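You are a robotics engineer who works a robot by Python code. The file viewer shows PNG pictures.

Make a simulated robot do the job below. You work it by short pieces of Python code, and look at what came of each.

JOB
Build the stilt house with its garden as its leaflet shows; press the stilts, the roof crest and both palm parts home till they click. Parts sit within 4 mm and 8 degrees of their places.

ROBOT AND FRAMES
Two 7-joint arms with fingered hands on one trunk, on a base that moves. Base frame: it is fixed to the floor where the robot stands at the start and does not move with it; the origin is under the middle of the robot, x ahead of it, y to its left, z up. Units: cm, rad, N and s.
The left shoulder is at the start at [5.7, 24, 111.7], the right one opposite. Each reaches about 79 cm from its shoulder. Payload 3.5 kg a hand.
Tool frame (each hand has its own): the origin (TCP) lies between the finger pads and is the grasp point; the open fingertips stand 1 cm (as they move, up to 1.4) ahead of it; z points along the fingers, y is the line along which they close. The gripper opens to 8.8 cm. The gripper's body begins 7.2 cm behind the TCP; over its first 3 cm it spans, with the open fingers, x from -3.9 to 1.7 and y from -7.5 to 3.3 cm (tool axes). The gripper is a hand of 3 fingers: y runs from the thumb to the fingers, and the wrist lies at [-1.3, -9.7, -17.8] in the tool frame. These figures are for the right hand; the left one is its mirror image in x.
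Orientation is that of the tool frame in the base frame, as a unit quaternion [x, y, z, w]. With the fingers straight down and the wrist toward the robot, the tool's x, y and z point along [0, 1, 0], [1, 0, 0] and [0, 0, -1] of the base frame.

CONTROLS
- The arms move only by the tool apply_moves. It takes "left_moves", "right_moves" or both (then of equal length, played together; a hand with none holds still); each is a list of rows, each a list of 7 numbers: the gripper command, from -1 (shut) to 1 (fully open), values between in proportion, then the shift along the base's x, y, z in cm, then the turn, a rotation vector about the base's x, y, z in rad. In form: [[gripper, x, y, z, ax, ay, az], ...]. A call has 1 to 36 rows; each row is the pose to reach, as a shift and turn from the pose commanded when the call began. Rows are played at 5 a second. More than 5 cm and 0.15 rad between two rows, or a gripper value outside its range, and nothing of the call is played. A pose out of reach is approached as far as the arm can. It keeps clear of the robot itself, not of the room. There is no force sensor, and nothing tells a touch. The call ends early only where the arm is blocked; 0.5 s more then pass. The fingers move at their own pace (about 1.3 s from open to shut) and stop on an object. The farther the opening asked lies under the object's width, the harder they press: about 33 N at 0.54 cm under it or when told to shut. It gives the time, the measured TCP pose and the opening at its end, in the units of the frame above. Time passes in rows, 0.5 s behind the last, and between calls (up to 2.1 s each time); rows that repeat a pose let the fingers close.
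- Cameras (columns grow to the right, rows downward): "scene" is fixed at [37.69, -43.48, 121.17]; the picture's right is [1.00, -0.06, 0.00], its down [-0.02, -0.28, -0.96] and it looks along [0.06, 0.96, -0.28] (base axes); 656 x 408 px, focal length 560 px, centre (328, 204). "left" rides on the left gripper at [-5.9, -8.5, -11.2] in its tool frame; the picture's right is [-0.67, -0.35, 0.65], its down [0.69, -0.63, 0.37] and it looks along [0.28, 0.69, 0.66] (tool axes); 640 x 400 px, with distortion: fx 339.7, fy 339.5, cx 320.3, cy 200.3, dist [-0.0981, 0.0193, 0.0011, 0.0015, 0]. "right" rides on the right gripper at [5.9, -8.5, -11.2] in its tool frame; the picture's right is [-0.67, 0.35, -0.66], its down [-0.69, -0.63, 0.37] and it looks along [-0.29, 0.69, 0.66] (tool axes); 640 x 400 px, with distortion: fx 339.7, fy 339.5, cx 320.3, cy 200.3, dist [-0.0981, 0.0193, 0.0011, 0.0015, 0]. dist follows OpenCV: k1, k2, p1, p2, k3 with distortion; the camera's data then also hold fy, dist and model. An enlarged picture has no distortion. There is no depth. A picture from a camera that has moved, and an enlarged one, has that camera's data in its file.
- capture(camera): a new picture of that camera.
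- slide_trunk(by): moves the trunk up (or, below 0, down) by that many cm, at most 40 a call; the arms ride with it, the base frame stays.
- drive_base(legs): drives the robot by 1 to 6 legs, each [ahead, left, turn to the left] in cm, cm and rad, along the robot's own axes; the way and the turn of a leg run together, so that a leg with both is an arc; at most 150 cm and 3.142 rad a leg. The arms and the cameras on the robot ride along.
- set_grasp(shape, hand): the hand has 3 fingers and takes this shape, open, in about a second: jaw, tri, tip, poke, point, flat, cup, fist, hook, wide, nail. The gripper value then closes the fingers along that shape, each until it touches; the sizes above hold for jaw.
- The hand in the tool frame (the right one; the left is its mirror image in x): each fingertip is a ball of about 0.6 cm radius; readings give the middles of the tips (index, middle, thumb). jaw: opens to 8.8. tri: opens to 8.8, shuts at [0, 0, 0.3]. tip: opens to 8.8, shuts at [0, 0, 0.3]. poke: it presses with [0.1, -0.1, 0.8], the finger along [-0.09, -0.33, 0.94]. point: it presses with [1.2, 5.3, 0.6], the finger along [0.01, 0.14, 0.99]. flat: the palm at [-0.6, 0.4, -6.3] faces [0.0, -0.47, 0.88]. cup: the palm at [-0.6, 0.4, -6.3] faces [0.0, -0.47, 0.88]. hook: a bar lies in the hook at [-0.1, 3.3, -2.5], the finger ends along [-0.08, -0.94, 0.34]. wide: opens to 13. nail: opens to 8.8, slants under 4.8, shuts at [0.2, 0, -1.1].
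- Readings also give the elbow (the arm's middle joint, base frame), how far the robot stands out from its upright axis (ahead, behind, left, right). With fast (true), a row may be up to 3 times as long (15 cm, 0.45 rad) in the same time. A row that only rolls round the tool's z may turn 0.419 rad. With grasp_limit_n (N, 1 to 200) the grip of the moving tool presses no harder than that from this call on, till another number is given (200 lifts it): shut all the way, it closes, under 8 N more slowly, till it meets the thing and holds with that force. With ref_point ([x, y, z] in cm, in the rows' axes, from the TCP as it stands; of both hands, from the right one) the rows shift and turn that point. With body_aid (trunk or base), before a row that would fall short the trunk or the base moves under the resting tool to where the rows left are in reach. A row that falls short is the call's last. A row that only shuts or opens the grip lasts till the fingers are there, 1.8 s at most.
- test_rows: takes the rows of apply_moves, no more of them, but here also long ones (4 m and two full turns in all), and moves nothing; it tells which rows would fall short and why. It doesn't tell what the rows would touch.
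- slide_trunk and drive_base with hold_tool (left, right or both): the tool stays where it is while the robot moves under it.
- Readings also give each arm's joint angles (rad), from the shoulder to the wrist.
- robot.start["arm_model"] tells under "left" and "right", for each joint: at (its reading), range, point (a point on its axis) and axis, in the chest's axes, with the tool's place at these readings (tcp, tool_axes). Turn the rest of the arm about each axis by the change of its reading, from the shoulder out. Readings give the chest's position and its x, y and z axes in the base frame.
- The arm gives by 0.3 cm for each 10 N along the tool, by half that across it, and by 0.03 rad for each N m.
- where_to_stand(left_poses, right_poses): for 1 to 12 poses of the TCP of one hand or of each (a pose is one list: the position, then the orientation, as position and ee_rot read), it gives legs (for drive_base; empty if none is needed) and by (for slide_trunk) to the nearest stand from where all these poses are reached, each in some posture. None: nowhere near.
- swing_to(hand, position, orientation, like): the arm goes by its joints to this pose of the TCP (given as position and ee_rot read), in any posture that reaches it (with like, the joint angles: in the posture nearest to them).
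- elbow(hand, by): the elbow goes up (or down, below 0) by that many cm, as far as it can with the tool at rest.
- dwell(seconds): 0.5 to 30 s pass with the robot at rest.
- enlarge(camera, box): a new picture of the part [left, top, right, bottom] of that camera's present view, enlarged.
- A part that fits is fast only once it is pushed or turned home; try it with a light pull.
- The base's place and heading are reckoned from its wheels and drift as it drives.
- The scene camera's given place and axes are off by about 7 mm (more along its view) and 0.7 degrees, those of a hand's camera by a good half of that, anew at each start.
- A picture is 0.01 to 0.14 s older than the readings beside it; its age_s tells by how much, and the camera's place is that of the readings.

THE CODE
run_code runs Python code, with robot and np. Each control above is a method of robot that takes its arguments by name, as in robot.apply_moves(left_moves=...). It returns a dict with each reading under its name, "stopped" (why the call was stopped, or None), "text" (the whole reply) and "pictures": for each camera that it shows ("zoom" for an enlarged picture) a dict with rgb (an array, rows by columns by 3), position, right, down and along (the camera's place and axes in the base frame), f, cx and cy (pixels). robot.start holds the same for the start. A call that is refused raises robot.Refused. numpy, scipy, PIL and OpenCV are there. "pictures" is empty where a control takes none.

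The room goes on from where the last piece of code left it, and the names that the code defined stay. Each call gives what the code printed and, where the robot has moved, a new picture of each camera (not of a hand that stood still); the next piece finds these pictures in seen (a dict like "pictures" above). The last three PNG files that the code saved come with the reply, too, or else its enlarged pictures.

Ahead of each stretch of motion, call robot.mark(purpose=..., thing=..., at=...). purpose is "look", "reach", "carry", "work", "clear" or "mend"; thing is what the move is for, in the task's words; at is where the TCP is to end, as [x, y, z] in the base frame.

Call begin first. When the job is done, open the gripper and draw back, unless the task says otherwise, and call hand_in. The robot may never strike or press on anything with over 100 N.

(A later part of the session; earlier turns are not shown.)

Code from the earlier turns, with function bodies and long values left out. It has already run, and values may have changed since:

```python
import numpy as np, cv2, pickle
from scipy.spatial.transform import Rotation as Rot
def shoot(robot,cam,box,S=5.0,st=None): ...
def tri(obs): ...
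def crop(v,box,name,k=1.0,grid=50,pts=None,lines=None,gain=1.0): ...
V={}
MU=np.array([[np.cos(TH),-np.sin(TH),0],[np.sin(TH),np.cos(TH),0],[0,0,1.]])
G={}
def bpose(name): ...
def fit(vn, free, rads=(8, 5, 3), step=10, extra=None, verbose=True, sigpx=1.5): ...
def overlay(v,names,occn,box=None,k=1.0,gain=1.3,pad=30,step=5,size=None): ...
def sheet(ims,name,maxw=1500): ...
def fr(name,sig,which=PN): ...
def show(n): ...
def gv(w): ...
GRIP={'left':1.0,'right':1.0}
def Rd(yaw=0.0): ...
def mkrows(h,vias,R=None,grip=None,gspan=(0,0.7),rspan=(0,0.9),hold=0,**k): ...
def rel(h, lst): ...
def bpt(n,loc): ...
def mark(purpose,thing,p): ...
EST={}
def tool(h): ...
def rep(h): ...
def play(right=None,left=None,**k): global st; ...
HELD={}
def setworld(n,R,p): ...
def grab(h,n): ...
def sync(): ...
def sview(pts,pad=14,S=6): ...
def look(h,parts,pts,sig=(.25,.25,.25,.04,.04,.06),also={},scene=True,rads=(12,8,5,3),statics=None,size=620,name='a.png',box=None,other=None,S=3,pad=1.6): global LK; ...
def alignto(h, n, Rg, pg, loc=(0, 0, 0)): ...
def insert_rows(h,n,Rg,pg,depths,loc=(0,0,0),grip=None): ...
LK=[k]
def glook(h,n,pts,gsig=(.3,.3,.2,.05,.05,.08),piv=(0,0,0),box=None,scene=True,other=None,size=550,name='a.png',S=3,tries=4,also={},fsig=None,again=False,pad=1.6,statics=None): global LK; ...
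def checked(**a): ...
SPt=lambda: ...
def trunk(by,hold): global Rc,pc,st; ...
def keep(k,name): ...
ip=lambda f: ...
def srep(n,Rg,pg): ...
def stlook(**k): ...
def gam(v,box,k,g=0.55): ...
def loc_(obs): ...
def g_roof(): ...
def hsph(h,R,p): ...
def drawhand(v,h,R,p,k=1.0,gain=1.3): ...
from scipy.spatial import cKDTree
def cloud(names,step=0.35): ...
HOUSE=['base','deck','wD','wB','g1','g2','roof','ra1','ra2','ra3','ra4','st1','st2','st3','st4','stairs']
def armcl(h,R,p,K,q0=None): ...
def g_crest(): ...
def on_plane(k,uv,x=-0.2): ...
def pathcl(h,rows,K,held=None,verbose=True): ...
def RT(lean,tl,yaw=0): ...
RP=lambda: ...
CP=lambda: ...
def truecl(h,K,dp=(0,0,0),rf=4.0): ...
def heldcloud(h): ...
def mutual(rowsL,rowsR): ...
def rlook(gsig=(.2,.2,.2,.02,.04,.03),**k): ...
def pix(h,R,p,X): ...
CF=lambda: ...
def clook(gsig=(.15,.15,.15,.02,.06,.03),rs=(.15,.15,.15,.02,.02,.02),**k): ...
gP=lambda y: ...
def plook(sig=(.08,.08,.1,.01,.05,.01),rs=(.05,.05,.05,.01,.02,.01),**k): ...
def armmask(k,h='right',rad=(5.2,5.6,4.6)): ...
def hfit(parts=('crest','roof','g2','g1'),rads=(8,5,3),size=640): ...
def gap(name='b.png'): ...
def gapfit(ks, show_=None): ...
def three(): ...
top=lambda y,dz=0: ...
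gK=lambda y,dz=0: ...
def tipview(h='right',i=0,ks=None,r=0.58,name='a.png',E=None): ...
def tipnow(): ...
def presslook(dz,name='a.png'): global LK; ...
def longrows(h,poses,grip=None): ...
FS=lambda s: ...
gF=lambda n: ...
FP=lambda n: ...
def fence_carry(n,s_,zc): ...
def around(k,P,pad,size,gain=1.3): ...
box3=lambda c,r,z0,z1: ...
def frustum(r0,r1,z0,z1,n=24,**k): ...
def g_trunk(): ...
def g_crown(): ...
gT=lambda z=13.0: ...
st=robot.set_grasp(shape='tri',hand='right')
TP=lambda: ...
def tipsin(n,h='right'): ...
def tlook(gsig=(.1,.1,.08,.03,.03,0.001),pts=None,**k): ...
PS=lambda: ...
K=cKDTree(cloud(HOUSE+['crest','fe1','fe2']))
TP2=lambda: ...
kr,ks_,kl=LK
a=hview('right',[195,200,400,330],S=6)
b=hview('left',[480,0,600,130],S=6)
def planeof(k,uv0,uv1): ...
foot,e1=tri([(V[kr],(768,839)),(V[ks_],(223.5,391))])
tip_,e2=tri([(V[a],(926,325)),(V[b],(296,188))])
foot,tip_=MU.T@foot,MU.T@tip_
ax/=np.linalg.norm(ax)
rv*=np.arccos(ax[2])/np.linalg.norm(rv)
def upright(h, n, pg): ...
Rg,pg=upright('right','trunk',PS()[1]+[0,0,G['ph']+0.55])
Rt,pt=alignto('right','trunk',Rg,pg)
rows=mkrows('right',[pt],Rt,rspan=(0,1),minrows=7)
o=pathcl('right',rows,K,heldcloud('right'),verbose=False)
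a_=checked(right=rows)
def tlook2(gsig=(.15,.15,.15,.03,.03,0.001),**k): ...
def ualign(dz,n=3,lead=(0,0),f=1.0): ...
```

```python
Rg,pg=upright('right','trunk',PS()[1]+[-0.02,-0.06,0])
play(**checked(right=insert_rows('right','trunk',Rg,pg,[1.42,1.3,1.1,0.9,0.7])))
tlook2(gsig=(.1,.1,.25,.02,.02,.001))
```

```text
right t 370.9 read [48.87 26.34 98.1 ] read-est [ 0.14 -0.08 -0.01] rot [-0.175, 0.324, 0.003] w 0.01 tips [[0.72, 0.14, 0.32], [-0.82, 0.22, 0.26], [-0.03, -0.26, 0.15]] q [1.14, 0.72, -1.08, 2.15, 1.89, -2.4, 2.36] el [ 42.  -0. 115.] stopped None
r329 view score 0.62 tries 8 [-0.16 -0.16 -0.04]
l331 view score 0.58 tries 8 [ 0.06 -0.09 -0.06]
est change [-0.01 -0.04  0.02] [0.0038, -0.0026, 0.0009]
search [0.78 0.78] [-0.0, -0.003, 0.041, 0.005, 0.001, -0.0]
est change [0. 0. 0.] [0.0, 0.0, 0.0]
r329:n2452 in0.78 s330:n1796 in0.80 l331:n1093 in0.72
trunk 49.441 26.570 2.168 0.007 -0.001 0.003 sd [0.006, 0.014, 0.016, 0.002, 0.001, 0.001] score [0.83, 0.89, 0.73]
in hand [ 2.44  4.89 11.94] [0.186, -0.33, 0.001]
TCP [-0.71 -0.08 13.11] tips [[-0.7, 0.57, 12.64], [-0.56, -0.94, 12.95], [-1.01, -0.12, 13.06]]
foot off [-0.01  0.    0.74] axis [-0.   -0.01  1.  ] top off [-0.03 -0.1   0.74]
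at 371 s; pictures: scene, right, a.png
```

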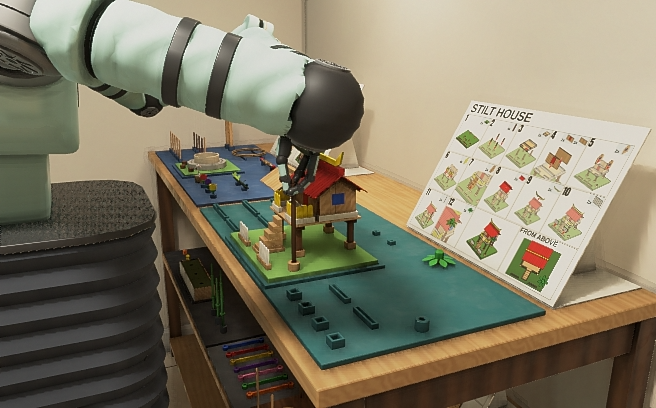

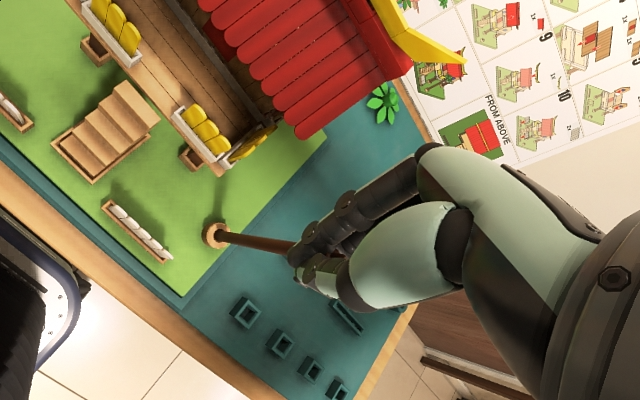

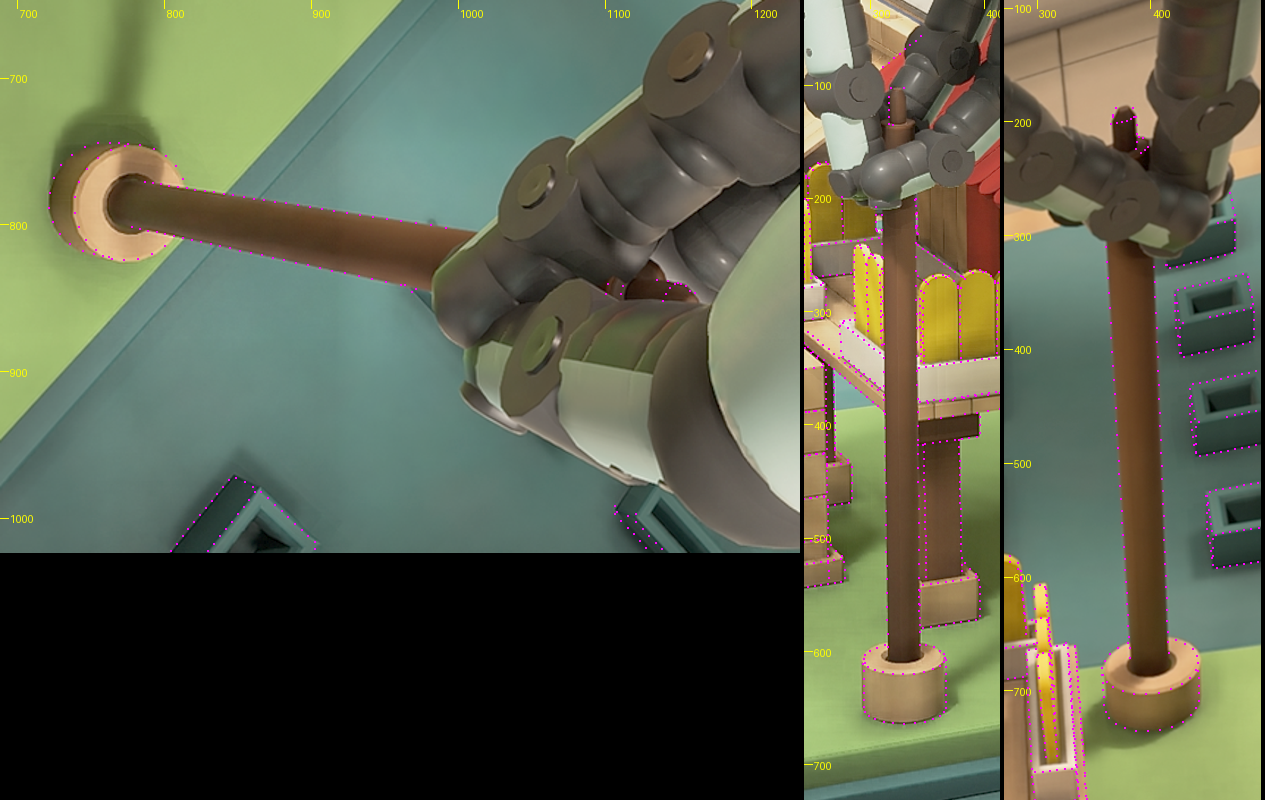

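```python
Rg,pg=upright('right','trunk',PS()[1])
play(**checked(right=insert_rows('right','trunk',Rg,pg,[0.55,0.35,0.2,0.12])))
tlook2(gsig=(.1,.1,.2,.02,.02,.001),name='b.png')
ty=EST['right'][0][:,1];print(ty)
HELD.pop('right')
play(right=rel('right',[(gv(0.6),*(-0.5*ty)),(gv(0.6),*(-0.7*ty))]))
def slook(sig=(.03,.03,.12,.04,.04,0),**k):
    look('right',['trunk'],TP2(),sig=sig,box=[0,0,480,400],size=800,other=('left',[440,0,640,200]),**k);tipsin('trunk')
    print('foot off',(bpose('trunk')[1]-PS()[1]).round(2),'axis',bpose('trunk')[0][:,2].round(3),'top off',(bpt('trunk',[0,0,14])-PS()[1]-[0,0,14]).round(2))
slook()
```

```text
right t 371.9 read [48.73 26.34 97.44] read-est [-0.01 -0.14 -0.08] rot [-0.181, 0.329, 0.0] w 0.01 tips [[0.72, 0.14, 0.32], [-0.82, 0.22, 0.26], [-0.03, -0.26, 0.15]] q [1.14, 0.71, -1.09, 2.14, 1.88, -2.4, 2.35] el [ 42.   0. 114.] stopped None
r332 view score 0.61 tries 8 [-0.01 -0.19 -0.04]
l334 view score 0.58 tries 8 [ 0.06 -0.09 -0.06]
est change [-0.01 -0.07 -0.05] [0.0031, 0.0017, 0.0012]
search [0.78 0.77] [0.009, -0.017, 0.009, 0.005, 0.0, 0.0]
est change [0. 0. 0.] [0.0, 0.0, 0.0]
r332:n2465 in0.78 s333:n1751 in0.79 l334:n1077 in0.71
trunk 49.425 26.579 1.457 0.003 0.003 0.004 sd [0.007, 0.015, 0.022, 0.002, 0.001, 0.001] score [0.81, 0.91, 0.74]
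in hand [ 2.49  4.92 11.99] [0.189, -0.33, 0.002]
TCP [-0.72 -0.07 13.18] tips [[-0.71, 0.57, 12.7], [-0.57, -0.93, 13.02], [-1.01, -0.12, 13.13]]
foot off [-0.03  0.01  0.03] axis [ 0. -0.  1.] top off [ 0.01 -0.02  0.03]
[ 0.95 -0.03 -0.33]
right t 372.7 read [48.18 26.41 97.76] read-est [ 0.09 -0.07  0.03] rot [-0.184, 0.33, 0.002] w 0.64 tips [[0.68, 0.9, 0.27], [-0.79, 0.89, 0.31], [-0.03, -0.84, 0.18]] q [1.15, 0.72, -1.1, 2.16, 1.89, -2.4, 2.38] el [ 43.  -0. 114.] stopped None
r335 view score 0.59 tries 8 [-0.06 -0.02 -0.04]
l337 view score 0.59 tries 8 [ 0.05 -0.09 -0.08]
est change [-0.02 -0.06 -0.03] [0.0039, -0.0023, -0.0007]
r335:n2480 in0.75 s336:n1714 in0.79 l337:n1073 in0.71
trunk 49.391 26.556 1.259 -0.002 0.020 0.004 sd [0.007, 0.014, 0.022, 0.002, 0.001, 0.0] score [0.73, 0.84, 0.81]
TCP [-1.57 -0.08 13.58] tips [[-0.81, 0.51, 12.93], [-0.8, -0.94, 13.16], [-2.42, -0.11, 13.68]]
foot off [-0.06 -0.01 -0.17] axis [0.02 0.   1.  ] top off [ 0.21  0.02 -0.17]
at 373 s; pictures: scene, right, b.png, a.png
```

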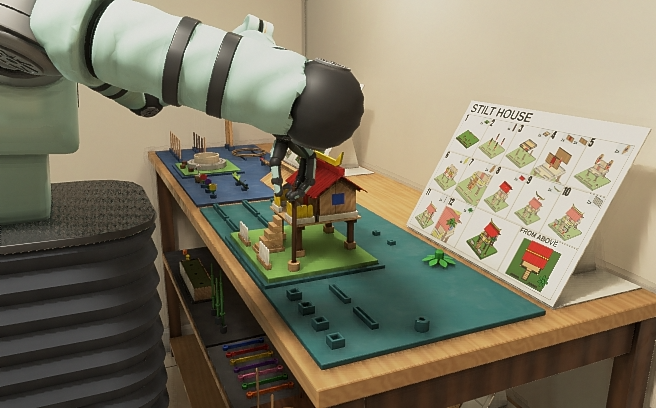

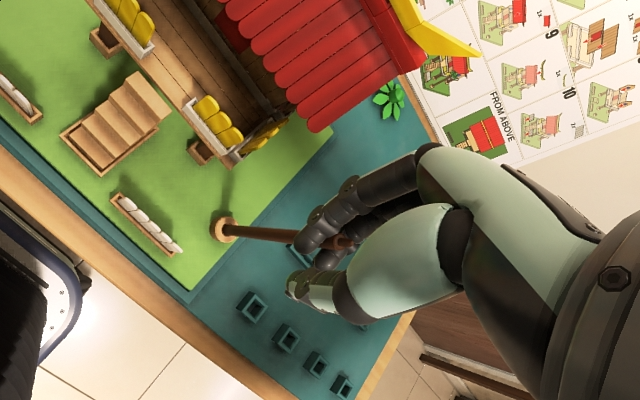

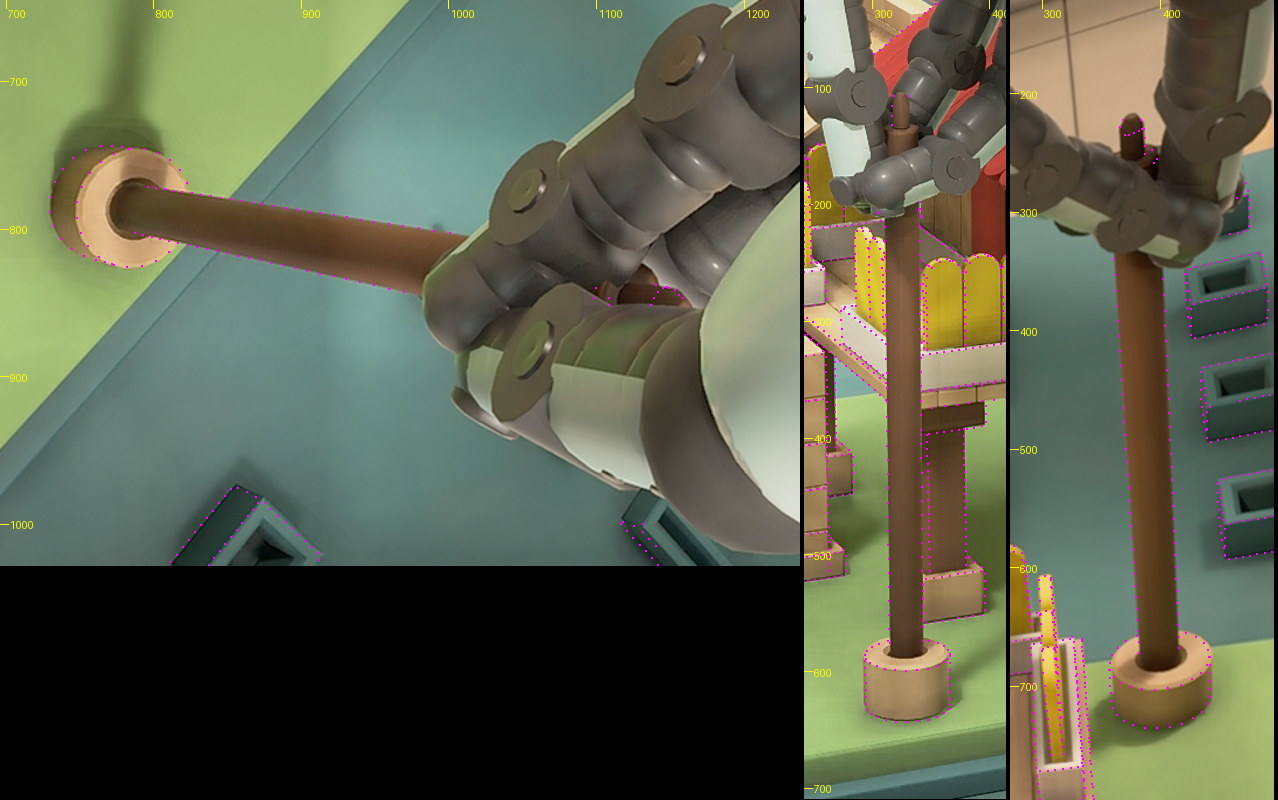

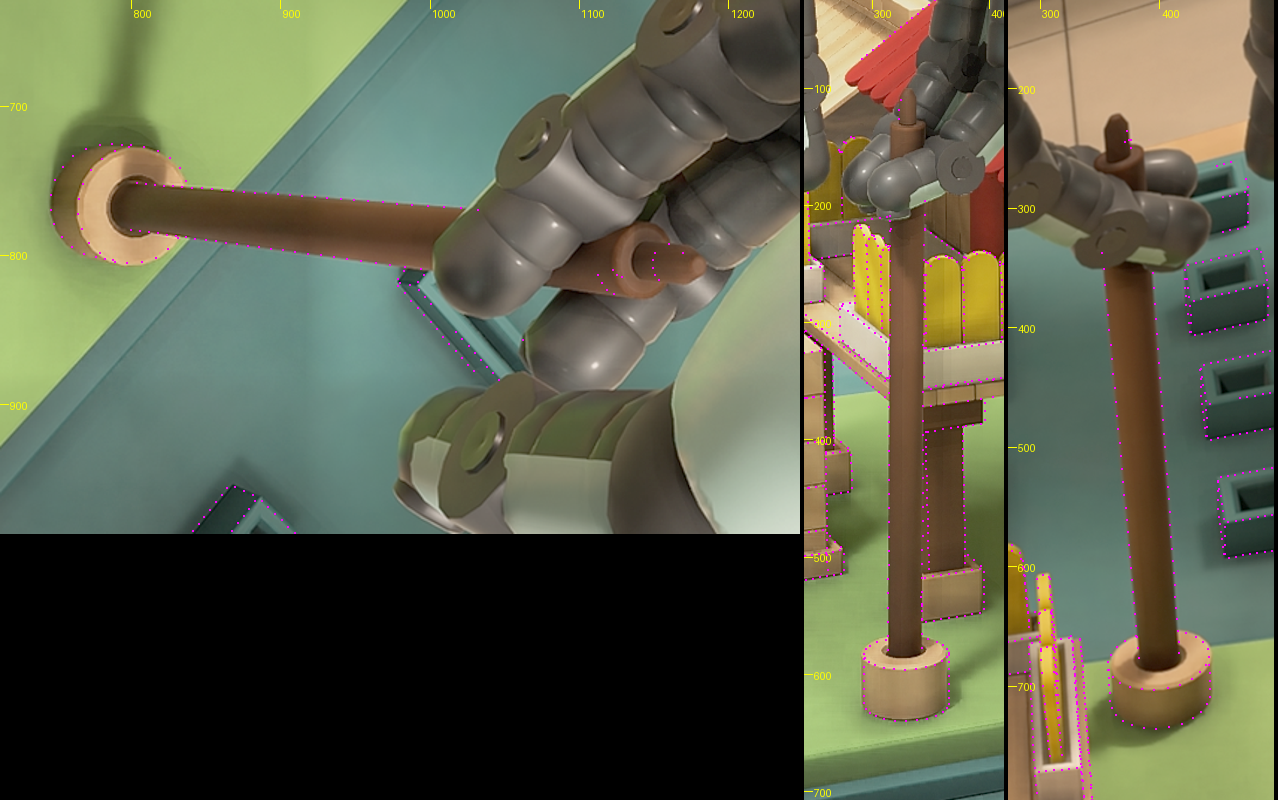

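```python
mark('work','palm trunk, free the fingers and press it home',PS()[1]+[0,0,15.8])
kA=LK[1]
play(right=rel('right',[(gv(0.6),0,0,0.3),(gv(0.6),0,0,0.8)]))
kB=sview(TP2())
def topcrop(k): return around(k,[bpt('trunk',[x,0,z]) for x in(-2,2) for z in(12,16.5)],2,700)
sheet([topcrop(kA),topcrop(kB)],'a.png',1500)
```

```text
right t 373.8 read [48.19 26.32 98.42] read-est [ 0.1  -0.17 -0.11] rot [-0.183, 0.328, 0.0] w 0.5 tips [[0.64, 0.97, 0.39], [-0.74, 0.88, 0.35], [0.09, -1.01, 0.37]] q [1.18, 0.72, -1.11, 2.17, 1.92, -2.4, 2.4] el [ 43.   0. 115.] stopped None
at 374 s; pictures: scene, right, a.png
```

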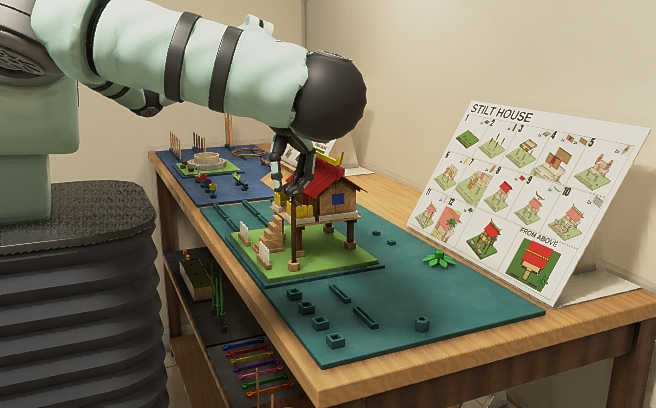

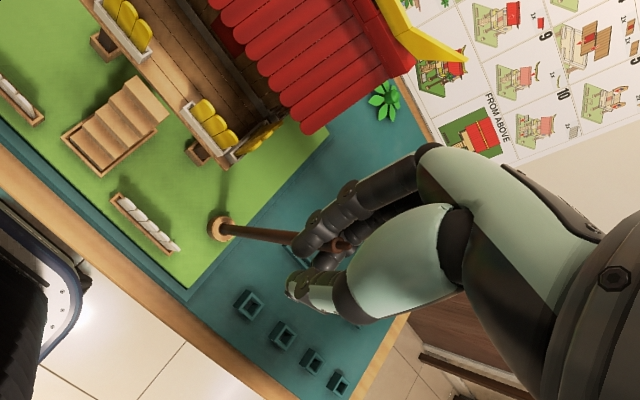

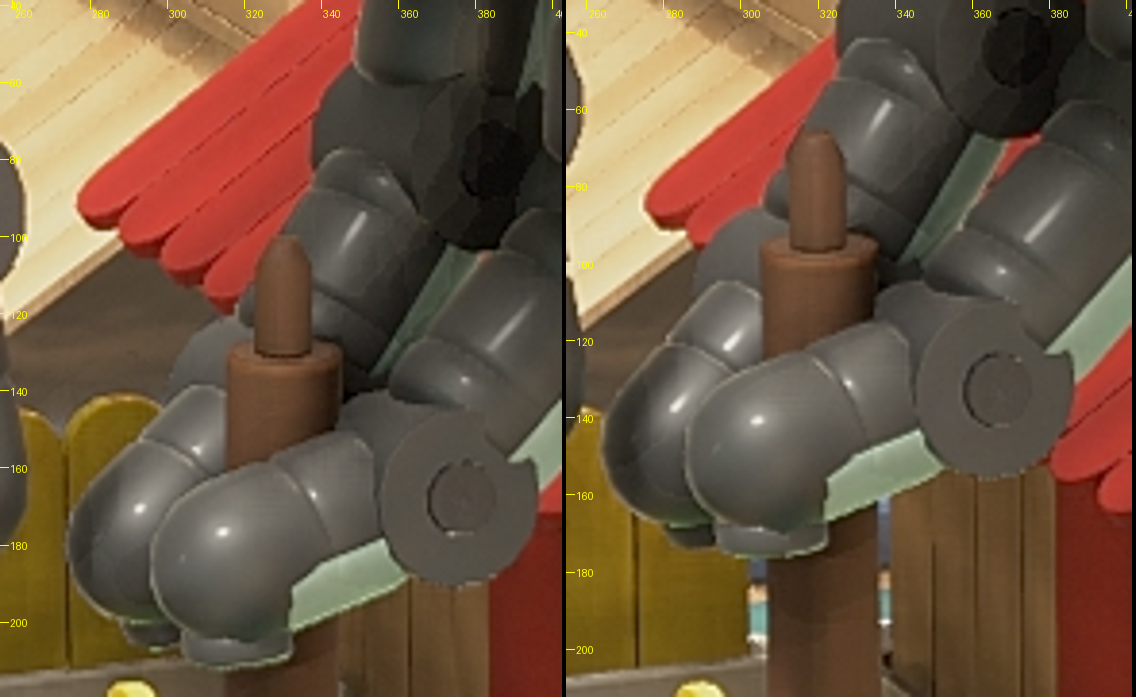

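```python
play(right=rel('right',[(gv(0.6),0,0,-0.4),(gv(0.6),0,0,-0.85),(gv(1.2),0,0,-0.95),(gv(1.9),0,0,-1.0),(gv(2.6),0,0,-1.0),(gv(3.4),0,0,-1.0),(gv(4.4),0,0,-1.0),(gv(5.4),0,0,-1.0)]))
setworld('trunk',Rot.from_rotvec([0,0.025,0]).as_matrix(),PS()[1]+[0,0,0.1])
kB=sview(TP2());sheet([topcrop(kB)],'b.png',1500)
tlook0=lambda gs=(.03,.03,.1,.04,.04,.001):glook('right','trunk',TP2(),gsig=gs,piv=(0,0,0.6),box=[0,0,480,400],size=800,tries=2,other=('left',[440,0,640,200]))
def trep(): tipsin('trunk');print('foot off',(bpose('trunk')[1]-PS()[1]).round(2),'axis',bpose('trunk')[0][:,2].round(3),'top off',(bpt('trunk',[0,0,14])-PS()[1]-[0,0,14]).round(2))
tlook0();trep()
```

```text
right t 376.7 read [48.15 26.2  97.5 ] read-est [ 0.06 -0.29 -0.03] rot [-0.183, 0.328, 0.0] w 5.3 tips [[0.72, 3.25, 0.28], [-0.72, 3.36, 0.32], [0.03, -3.29, 0.36]] q [1.15, 0.72, -1.11, 2.16, 1.88, -2.39, 2.38] el [ 43.  -0. 115.] stopped None
r340 view score 0.66 tries 8 [-0.27 -0.06 -0.07]
l342 view score 0.62 tries 8 [ 0.25 -0.05 -0.08]
est change [-0.08 -0.04 -0.05] [0.0022, -0.0027, 0.0001]
search [0.68 0.68] [0.017, -0.022, -0.123, -0.003, -0.026, 0.0]
est change [0. 0. 0.] [0.0, 0.0, 0.0]
r340:n2445 in0.82 s341:n1796 in0.67 l342:n1131 in0.80
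trunk 49.483 26.539 1.352 -0.001 0.001 0.000 sd [0.007, 0.013, 0.01, 0.001, 0.001, 0.001] score [0.75, 0.81, 0.64]
TCP [-1.5  -0.1  13.26] tips [[1.47, 0.46, 11.83], [1.6, -0.96, 12.02], [-4.73, -0.04, 13.98]]
foot off [ 0.03 -0.03 -0.08] axis [0. 0. 1.] top off [ 0.04 -0.01 -0.08]
at 377 s; pictures: scene, right, b.png, a.png
```

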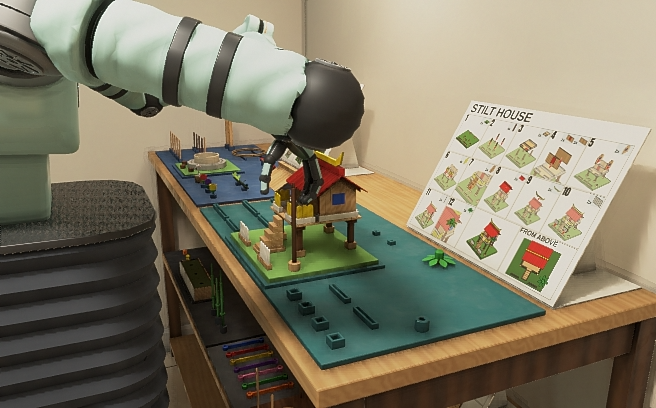

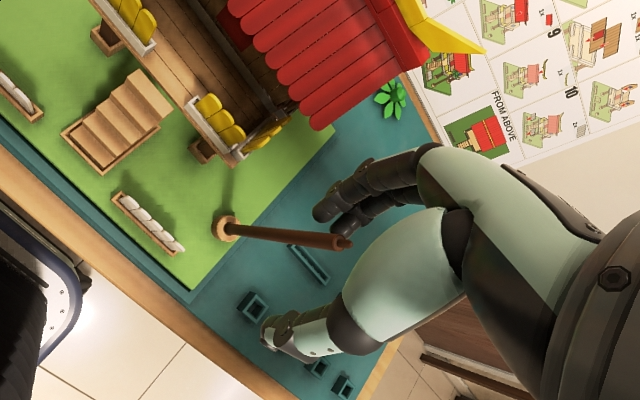

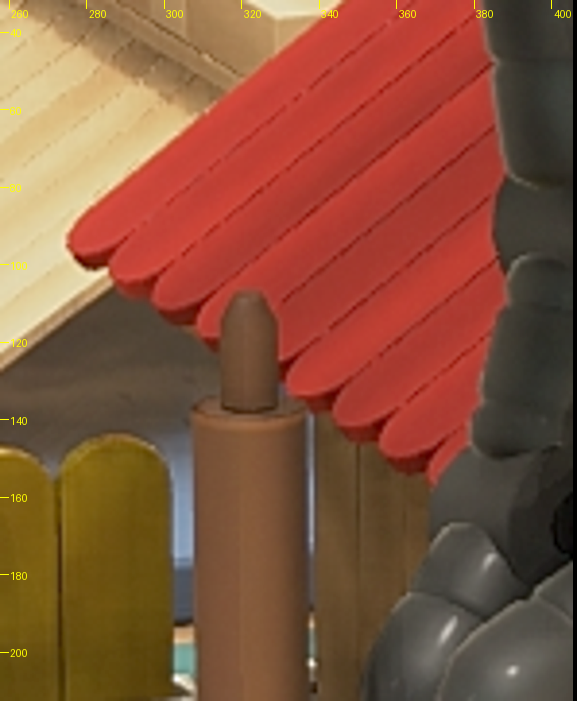

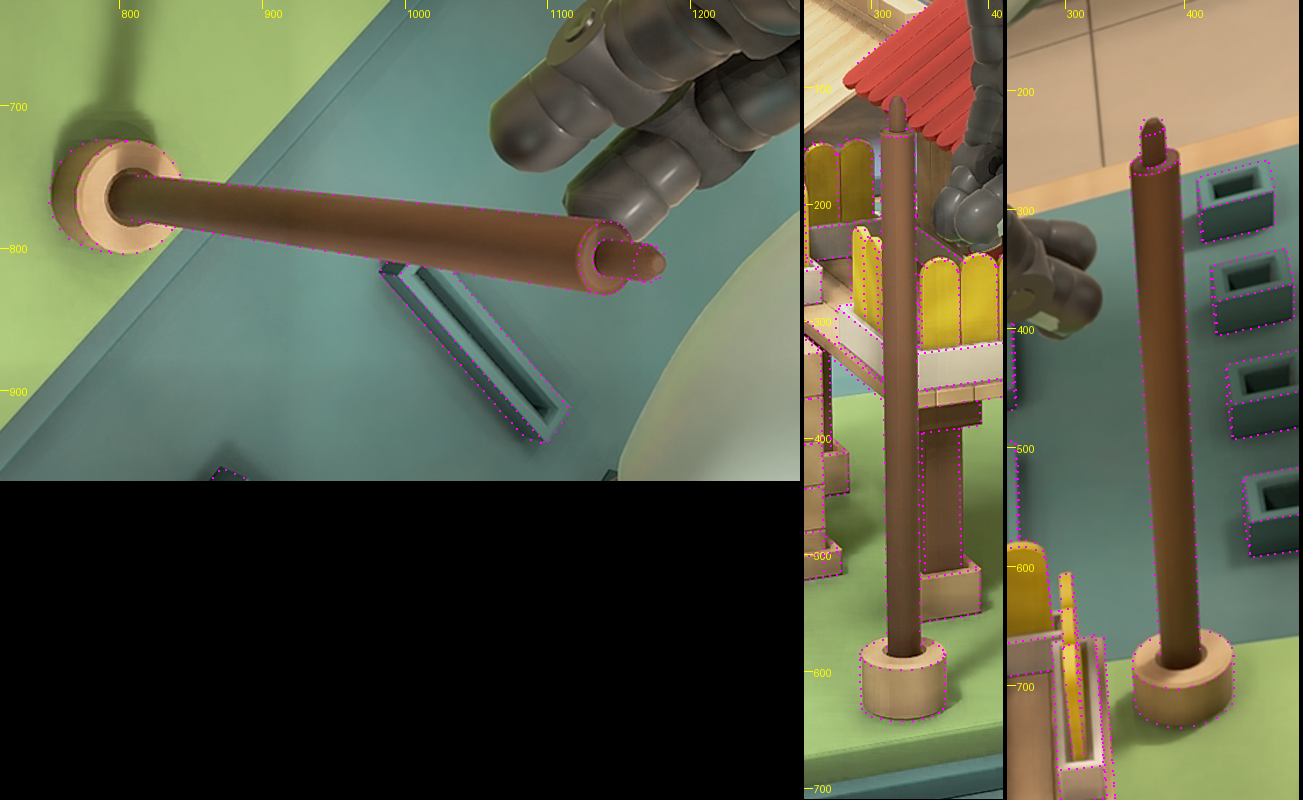

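```python
Z_DET=(bpose('trunk')[1]-PS()[1])[2]
RPT=RT(0.05,-0.16,-0.4);PKc=np.array([0.17,0.05,0.3])
pin=lambda:bpt('trunk',[0,0,G['tL']+G['pinl']])
gK=lambda dz:pin()+[0,0,0.6+dz]-RPT@PKc
p0=EST['right'][1]
rows=mkrows('right',[p0+[0.2,0,2.6],gK(1.4)],RPT,rad=1.0,rspan=(0.15,1))
K=cKDTree(cloud(HOUSE+['crest','fe1','fe2','trunk']))
o=pathcl('right',rows,K,verbose=False);print(len(rows),[(float(x[3]),float(x[5]),float(x[7])) for x in o])
assert min(x[5] for x in o)>0.5
a_=checked(right=rows)
print(robot.test_rows(right_moves=longrows('right',[(RPT,gK(1.4)),(RPT,gK(-1.2))]))['text'][:100])
play(**a_,grasp_limit_n=200)
st=robot.set_grasp(shape='poke',hand='right');GRIP['right']=1.0;rep('right')
tlook0((.02,.02,.03,.01,.01,.001));trep();tipview(name='b.png')
```

```text
9 [(0.6, 0.5, 0.36), (0.9, 0.6, 0.35), (1.4, 0.7, 0.31), (2.1, 1.0, 0.26), (2.9, 1.6, 0.21), (3.6, 2.2, 0.13), (4.1, 2.8, 0.0), (4.4, 3.0, 0.0), (4.6, 2.9, 0.0)]
Traceback (most recent call last):
  File "code187", line 9, in <module>
    assert min(x[5] for x in o)>0.5
           ^^^^^^^^^^^^^^^^^^^^^^^^
AssertionError
at 377 s; pictures: none, as the robot has not moved
```

```python
for an in ((0.05,-0.16,-0.4),(0,-0.05,0),(0,-0.1,-0.1),(0,-0.15,-0.2),(0.2,-0.15,-0.2),(-0.15,-0.15,0),(-0.15,-0.25,0),(0,-0.25,0.8),(0,-0.3,1.2),(0.1,-0.3,1.5)):
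    RPT=RT(*an);out=[]
    for dz in (1.3,-1.0):
        q=np.array(st['right_joint angles']);R0,p0=tool('right')
        for f in np.linspace(0.2,1,5):
            R=Rot.from_rotvec(f*Rot.from_matrix(RPT@R0.T).as_rotvec()).as_matrix()@R0
            d,i,q,e,m,el,_,_=armcl('right',R,p0+f*(gK(dz)-p0),K,q)
        out.append((round(e,2),round(m,2)))
    print(an,out,q.round(2),el.round(0),robot.test_rows(right_moves=longrows('right',[(RPT,gK(1.3)),(RPT,gK(-1.2))]))['text'][:60].replace('\n',' '))
```

```text
(0.05, -0.16, -0.4) [(np.float64(4.91), np.float64(0.0)), (np.float64(5.5), np.float64(0.0))] [ 1.73  0.69 -1.81  2.35  1.57 -2.13  3.  ] [ 46.   5. 129.] right hand would fall short: row 1, 2 (row 1: joint 7 at its
(0, -0.05, 0) [(np.float64(0.0), np.float64(0.09)), (np.float64(0.0), np.float64(0.11))] [ 1.24  0.87 -1.32  2.4   1.32 -2.07  2.45] [ 42.  -3. 118.] every row is in reach right fingertips at the last pose, as 
(0, -0.1, -0.1) [(np.float64(0.0), np.float64(0.09)), (np.float64(0.0), np.float64(0.11))] [ 1.29  0.83 -1.39  2.4   1.37 -2.21  2.68] [ 43.  -2. 119.] every row is in reach right fingertips at the last pose, as 
(0, -0.15, -0.2) [(np.float64(0.0), np.float64(0.04)), (np.float64(0.0), np.float64(0.05))] [ 1.43  0.78 -1.54  2.39  1.46 -2.29  2.95] [ 45.   1. 121.] every row is in reach right fingertips at the last pose, as 
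(0.2, -0.15, -0.2) [(np.float64(0.0), np.float64(0.02)), (np.float64(0.0), np.float64(0.05))] [ 0.74  0.7  -0.94  2.46  1.1  -2.37  2.47] [ 36.  -3. 105.] every row is in reach right fingertips at the last pose, as 
(-0.15, -0.15, 0) [(np.float64(0.0), np.float64(0.1)), (np.float64(0.0), np.float64(0.13))] [ 1.47  0.77 -1.58  2.39  1.42 -2.23  2.71] [ 45.   1. 122.] every row is in reach right fingertips at the last pose, as 
(-0.15, -0.25, 0) [(np.float64(0.0), np.float64(0.07)), (np.float64(0.0), np.float64(0.1))] [ 1.4   0.74 -1.57  2.41  1.39 -2.42  2.83] [ 45.   1. 120.] every row is in reach right fingertips at the last pose, as 
(0, -0.25, 0.8) [(np.float64(0.0), np.float64(0.08)), (np.float64(0.0), np.float64(0.11))] [ 0.68  1.07 -0.83  2.4   0.97 -1.11  0.96] [ 31. -11. 111.] every row is in reach right fingertips at the last pose, as 
(0, -0.3, 1.2) [(np.float64(0.0), np.float64(0.26)), (np.float64(0.0), np.float64(0.28))] [ 0.65  1.1  -0.75  2.23  1.51 -0.85  0.1 ] [ 31. -12. 111.] every row is in reach right fingertips at the last pose, as 
(0.1, -0.3, 1.5) [(np.float64(0.0), np.float64(0.51)), (np.float64(0.0), np.float64(0.53))] [ 0.63  0.89 -0.57  1.98  2.08 -1.29 -0.31] [ 32.  -9. 107.] every row is in reach right fingertips at the last pose, as
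at 377 s; pictures: scene
```

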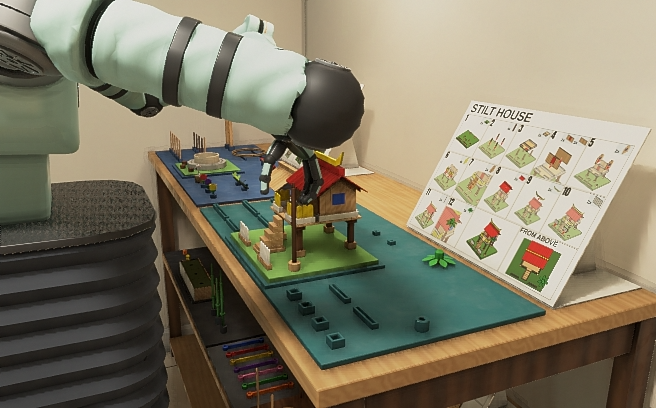

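```python
RPT=RT(-0.03,-0.11,0.0);p0=EST['right'][1]
rows=mkrows('right',[p0+[0.2,0,2.6],gK(1.4)],RPT,rad=1.0,rspan=(0.15,1))
o=pathcl('right',rows,K,verbose=False);print(len(rows),[(float(x[3]),float(x[5]),float(x[7])) for x in o])
assert min(x[5] for x in o)>0.4
a_=checked(right=rows)
play(**a_,grasp_limit_n=200)
st=robot.set_grasp(shape='poke',hand='right');GRIP['right']=1.0;rep('right')
tlook0((.02,.02,.03,.01,.01,.001));trep();tipview(name='b.png')
```

```text
6 [(0.7, 0.5, 0.36), (1.4, 0.7, 0.31), (2.5, 1.3, 0.23), (3.5, 2.2, 0.15), (4.2, 2.9, 0.09), (4.5, 3.0, 0.07)]
right t 378.4 read [ 49.48  26.2  101.49] read-est [ 0.06 -0.19  0.08] rot [-0.027, -0.111, -0.004] w 5.3 tips [[0.72, 3.25, 0.28], [-0.72, 3.36, 0.32], [0.03, -3.29, 0.36]] q [1.04, 0.78, -1.05, 2.45, 1.46, -2.45, 2.49] el [ 41.  -3. 112.] stopped None
right t 380.0 read [ 49.48  26.2  101.47] read-est [ 0.06 -0.19  0.06] rot [-0.029, -0.11, -0.005] w 0.0 tips [[0.07, 0.53, 0.43], [-0.78, -0.26, -3.5], [0.93, 0.23, -3.21]] q [1.04, 0.78, -1.05, 2.45, 1.46, -2.45, 2.49] el [ 41.  -3. 112.] stopped None
r343 view score 0.62 tries 8 [-0.17 -0.01 -0.18]
l345 view score 0.63 tries 8 [ 0.29 -0.05 -0.05]
est change [-0.06 -0.02  0.05] [-0.0005, 0.0003, -0.0022]
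search [0.67 0.67] [-0.005, 0.008, 0.032, -0.0, -0.001, -0.0]
est change [0. 0. 0.] [0.0, 0.0, 0.0]
r343:n2889 in0.78 s344:n1783 in0.66 l345:n1141 in0.80
trunk 49.480 26.546 1.378 -0.001 0.001 0.000 sd [0.007, 0.009, 0.009, 0.001, 0.001, 0.001] score [0.78, 0.7, 0.68]
TCP [-0.15 -0.18 17.23] tips [[0.42, -0.13, 16.86], [-0.8, -0.86, 20.7], [-0.27, 0.84, 20.42]]
foot off [ 0.03 -0.02 -0.05] axis [0. 0. 1.] top off [ 0.04 -0.   -0.05]
at 380 s; pictures: scene, right, a.png, b.png
```

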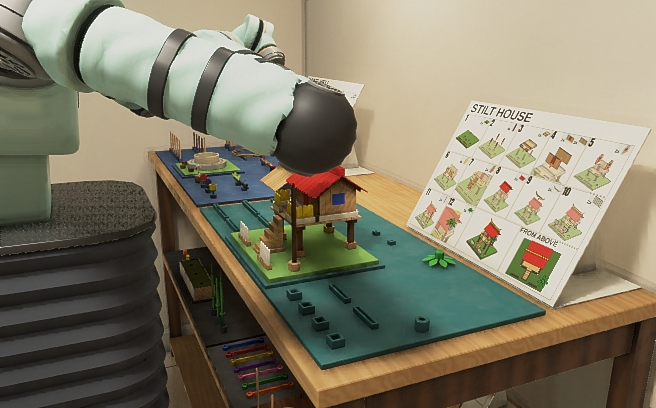

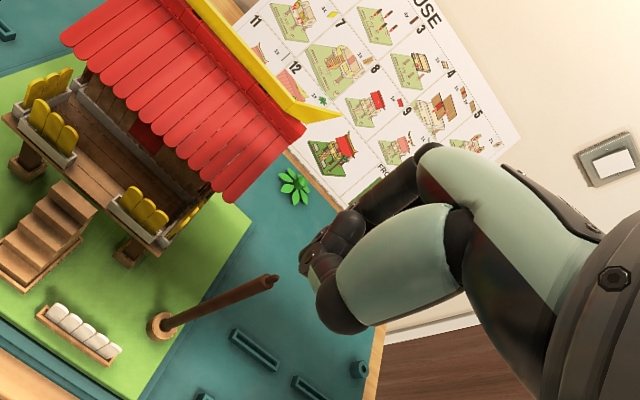

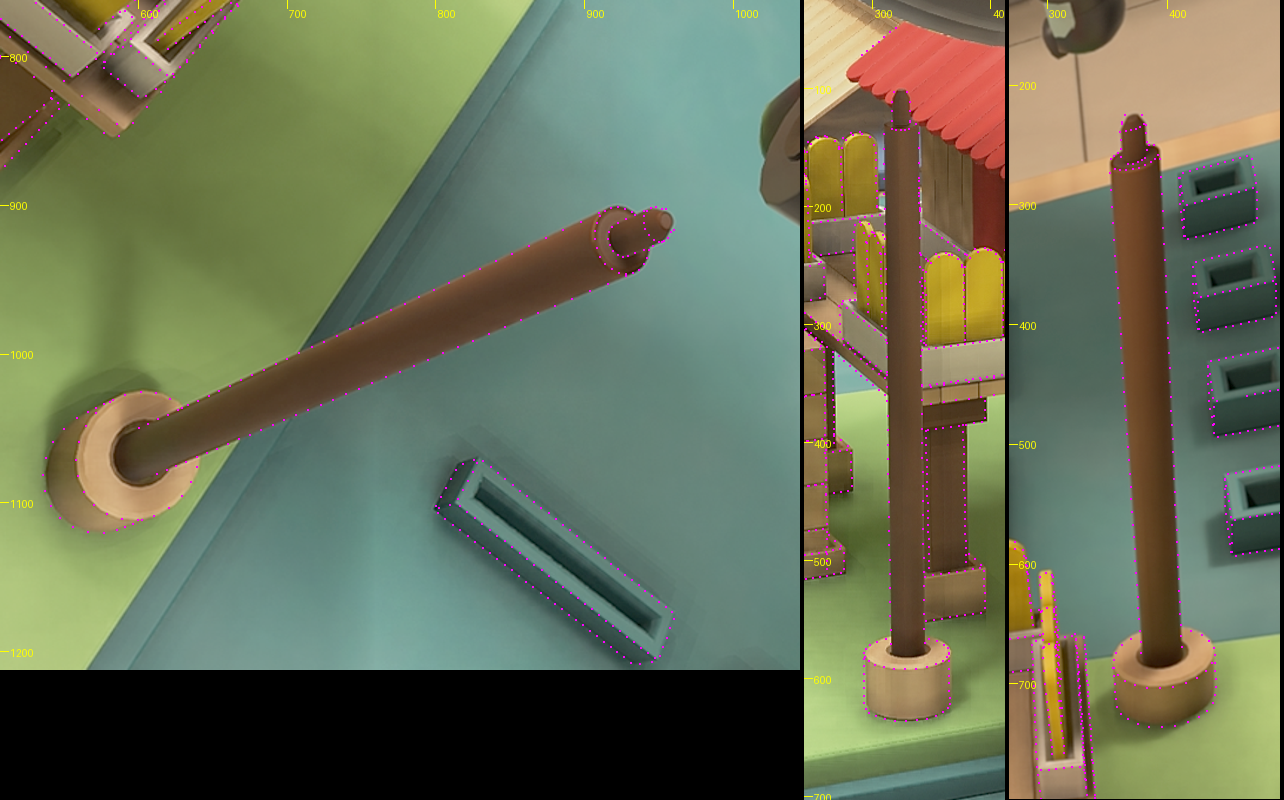

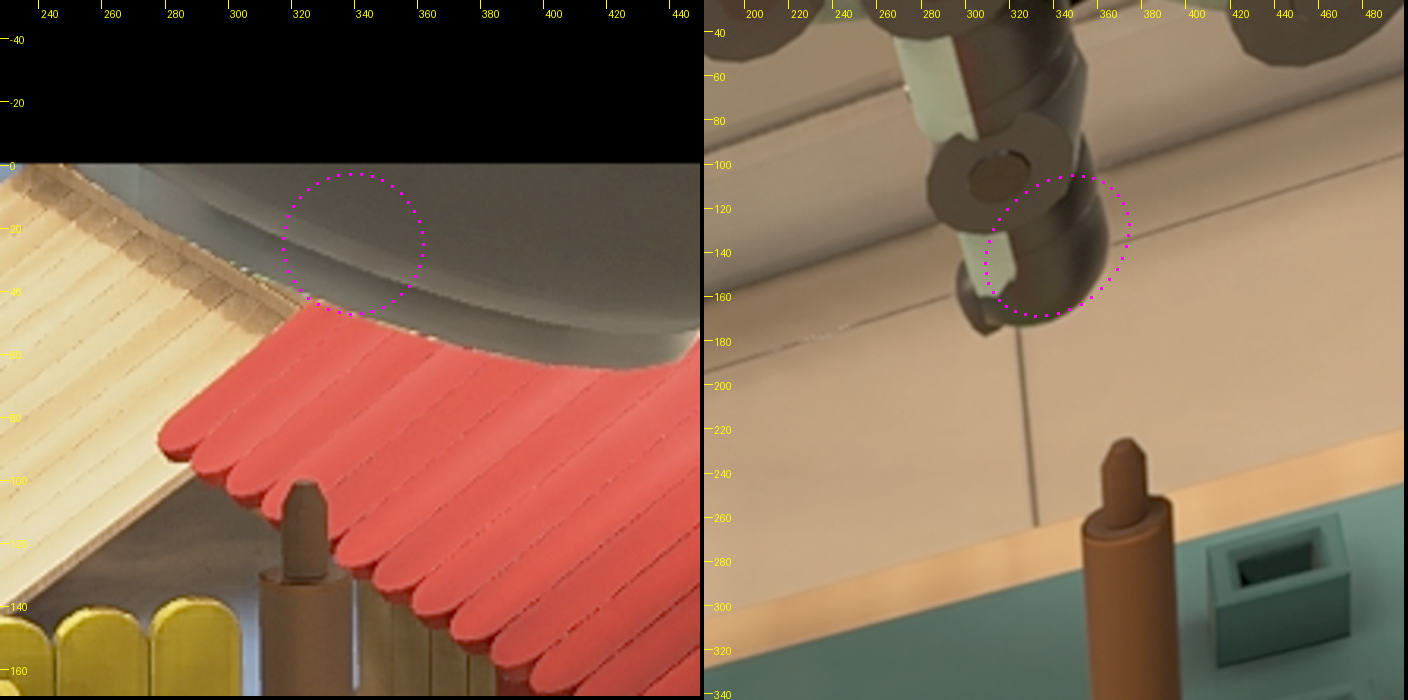

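```python
PKc=np.array([0.2,0.08,0.3]);RPT=EST['right'][0].copy()
play(**checked(right=mkrows('right',[gK(0.3)],minrows=3)))
tlook0((.02,.02,.03,.01,.01,.001));trep();tipview(name='b.png')
```

```text
right t 380.9 read [ 49.66  26.29 100.3 ] read-est [ 0.28 -0.08 -0.04] rot [-0.029, -0.11, -0.005] w 0.0 tips [[0.21, 0.05, 0.28], [-0.8, -0.28, -3.89], [0.5, -0.29, -3.43]] q [1.0, 0.77, -1.06, 2.43, 1.39, -2.42, 2.45] el [ 40.  -3. 112.] stopped None
r346 view score 0.61 tries 8 [-0.23  0.01 -0.08]
l348 view score 0.62 tries 8 [ 0.29 -0.05 -0.05]
est change [ 0.1   0.02 -0.03] [0.0001, 0.0005, 0.0]
search [0.67 0.67] [-0.003, 0.001, 0.007, -0.0, -0.001, 0.0]
est change [0. 0. 0.] [0.0, 0.0, 0.0]
r346:n2940 in0.77 s347:n1779 in0.65 l348:n1141 in0.80
trunk 49.479 26.543 1.380 -0.001 0.001 0.000 sd [0.007, 0.009, 0.009, 0.001, 0.001, 0.001] score [0.79, 0.68, 0.68]
TCP [-0.02 -0.16 16.07] tips [[0.06, 0.04, 15.8], [-0.73, -0.84, 19.93], [-0.69, 0.44, 19.44]]
foot off [ 0.03 -0.02 -0.05] axis [0. 0. 1.] top off [ 0.04 -0.   -0.05]
at 381 s; pictures: scene, right, a.png, b.png
```

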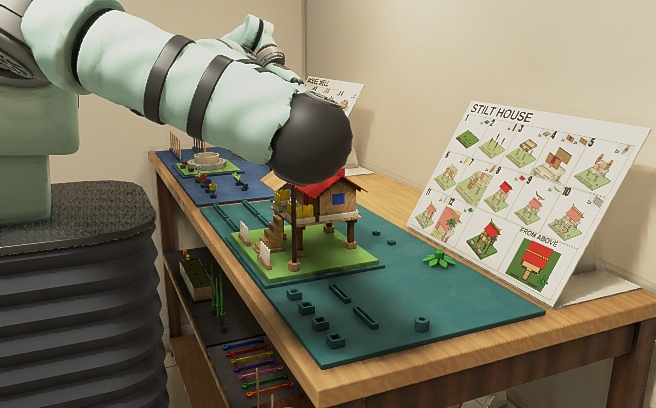

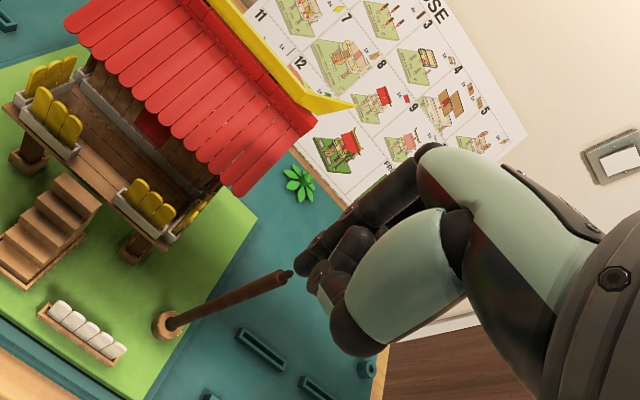

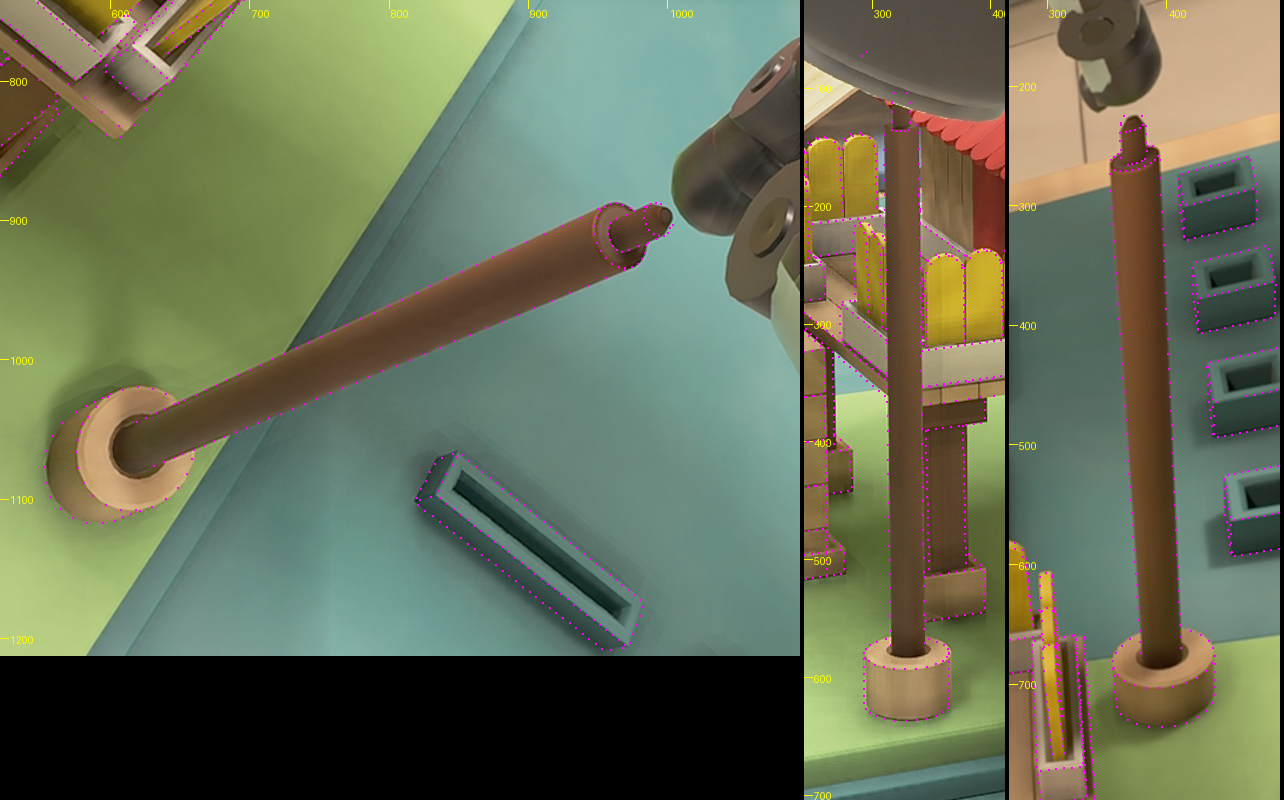

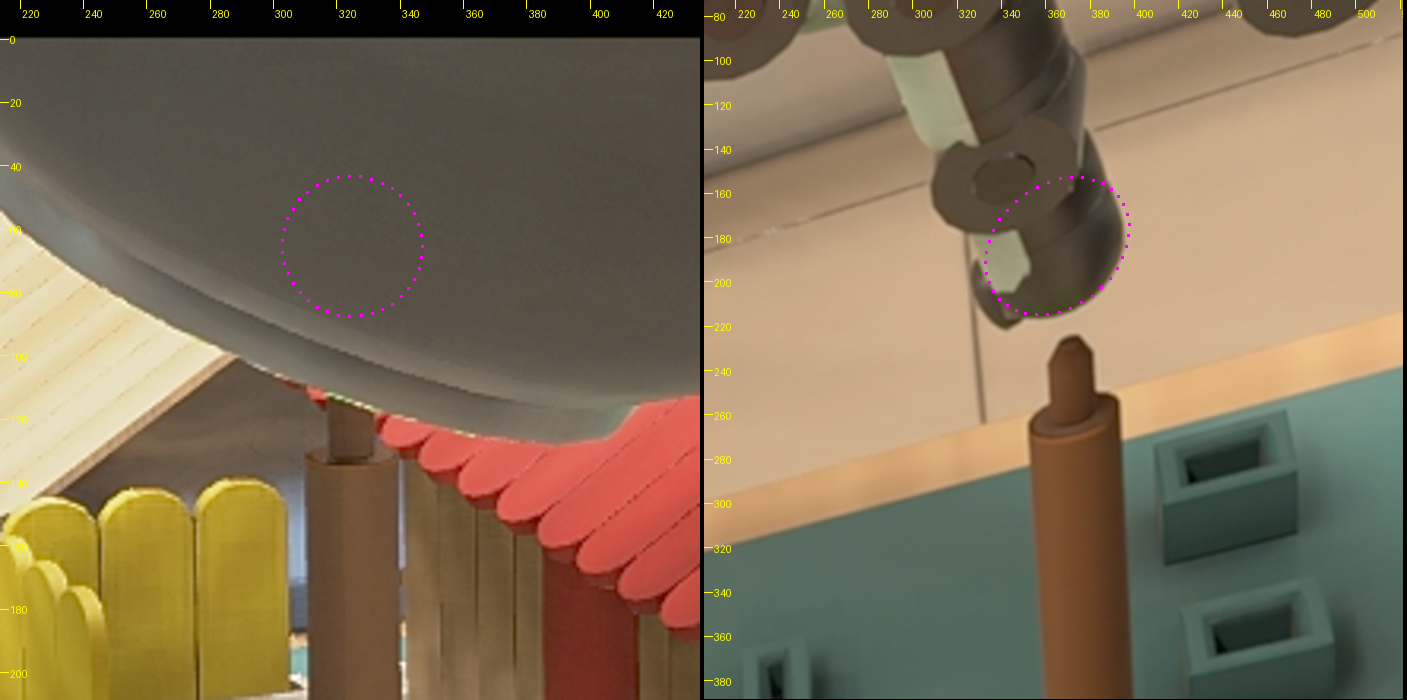

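```python
def ltop(name):
    V[name]=shoot(robot,'left',[500,15,606,81],6,st);return name
def stop_(name):
    V[name]=shoot(robot,'scene',[240,160,349,228],6,st);return name
ltop('lT0');stop_('sT0')
play(right=rel('right',[(1,-0.04,-0.02,-0.25),(1,-0.04,-0.03,-0.55),(1,-0.02,-0.03,-0.85)]))
ltop('lT1');stop_('sT1')
def cmp(ks,box,k=2.0,name='b.png'): sheet([crop(V[x],box,None,k,grid=20,gain=1.4) for x in ks],name,1990)
EC=tool('right');EST['right']=(EC[0],EC[1]+[0,0,0.25]);tlook0((.02,.02,.1,.015,.015,.001));trep();print('deflection',EST['right'][1]-EC[1]);EST['right']=EC
cmp(['lT0','lT1'],[230,130,530,430],2.5)
```

```text
right t 382.0 read [49.68 26.27 99.58] read-est [ 0.22 -0.09  0.12] rot [-0.028, -0.114, -0.004] w 0.0 tips [[0.24, -0.08, 0.18], [-0.8, -0.28, -3.89], [0.5, -0.29, -3.43]] q [0.98, 0.77, -1.07, 2.43, 1.35, -2.4, 2.42] el [ 40.  -3. 111.] stopped None
r349 view score 0.61 tries 8 [-0.11 -0.09 -0.21]
l351 view score 0.62 tries 8 [ 0.27 -0.06 -0.09]
est change [ 0.02  0.02 -0.  ] [0.0016, -0.0032, -0.001]
search [0.75 0.75] [-0.003, 0.003, 0.022, -0.0, -0.003, 0.0]
est change [0. 0. 0.] [0.0, 0.0, 0.0]
r349:n2935 in0.76 s350:n1783 in0.63 l351:n1125 in0.81
trunk 49.478 26.544 1.374 -0.001 -0.000 0.000 sd [0.007, 0.009, 0.01, 0.001, 0.001, 0.001] score [0.91, 0.65, 0.79]
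TCP [-0.   -0.16 15.48] tips [[-0.06, 0.07, 15.28], [-0.72, -0.85, 19.34], [-0.67, 0.44, 18.84]]
foot off [ 0.02 -0.02 -0.06] axis [-0.  0.  1.] top off [ 0.02 -0.01 -0.06]
deflection [0.01 0.02 0.25]
at 382 s; pictures: scene, right, a.png, b.png
```

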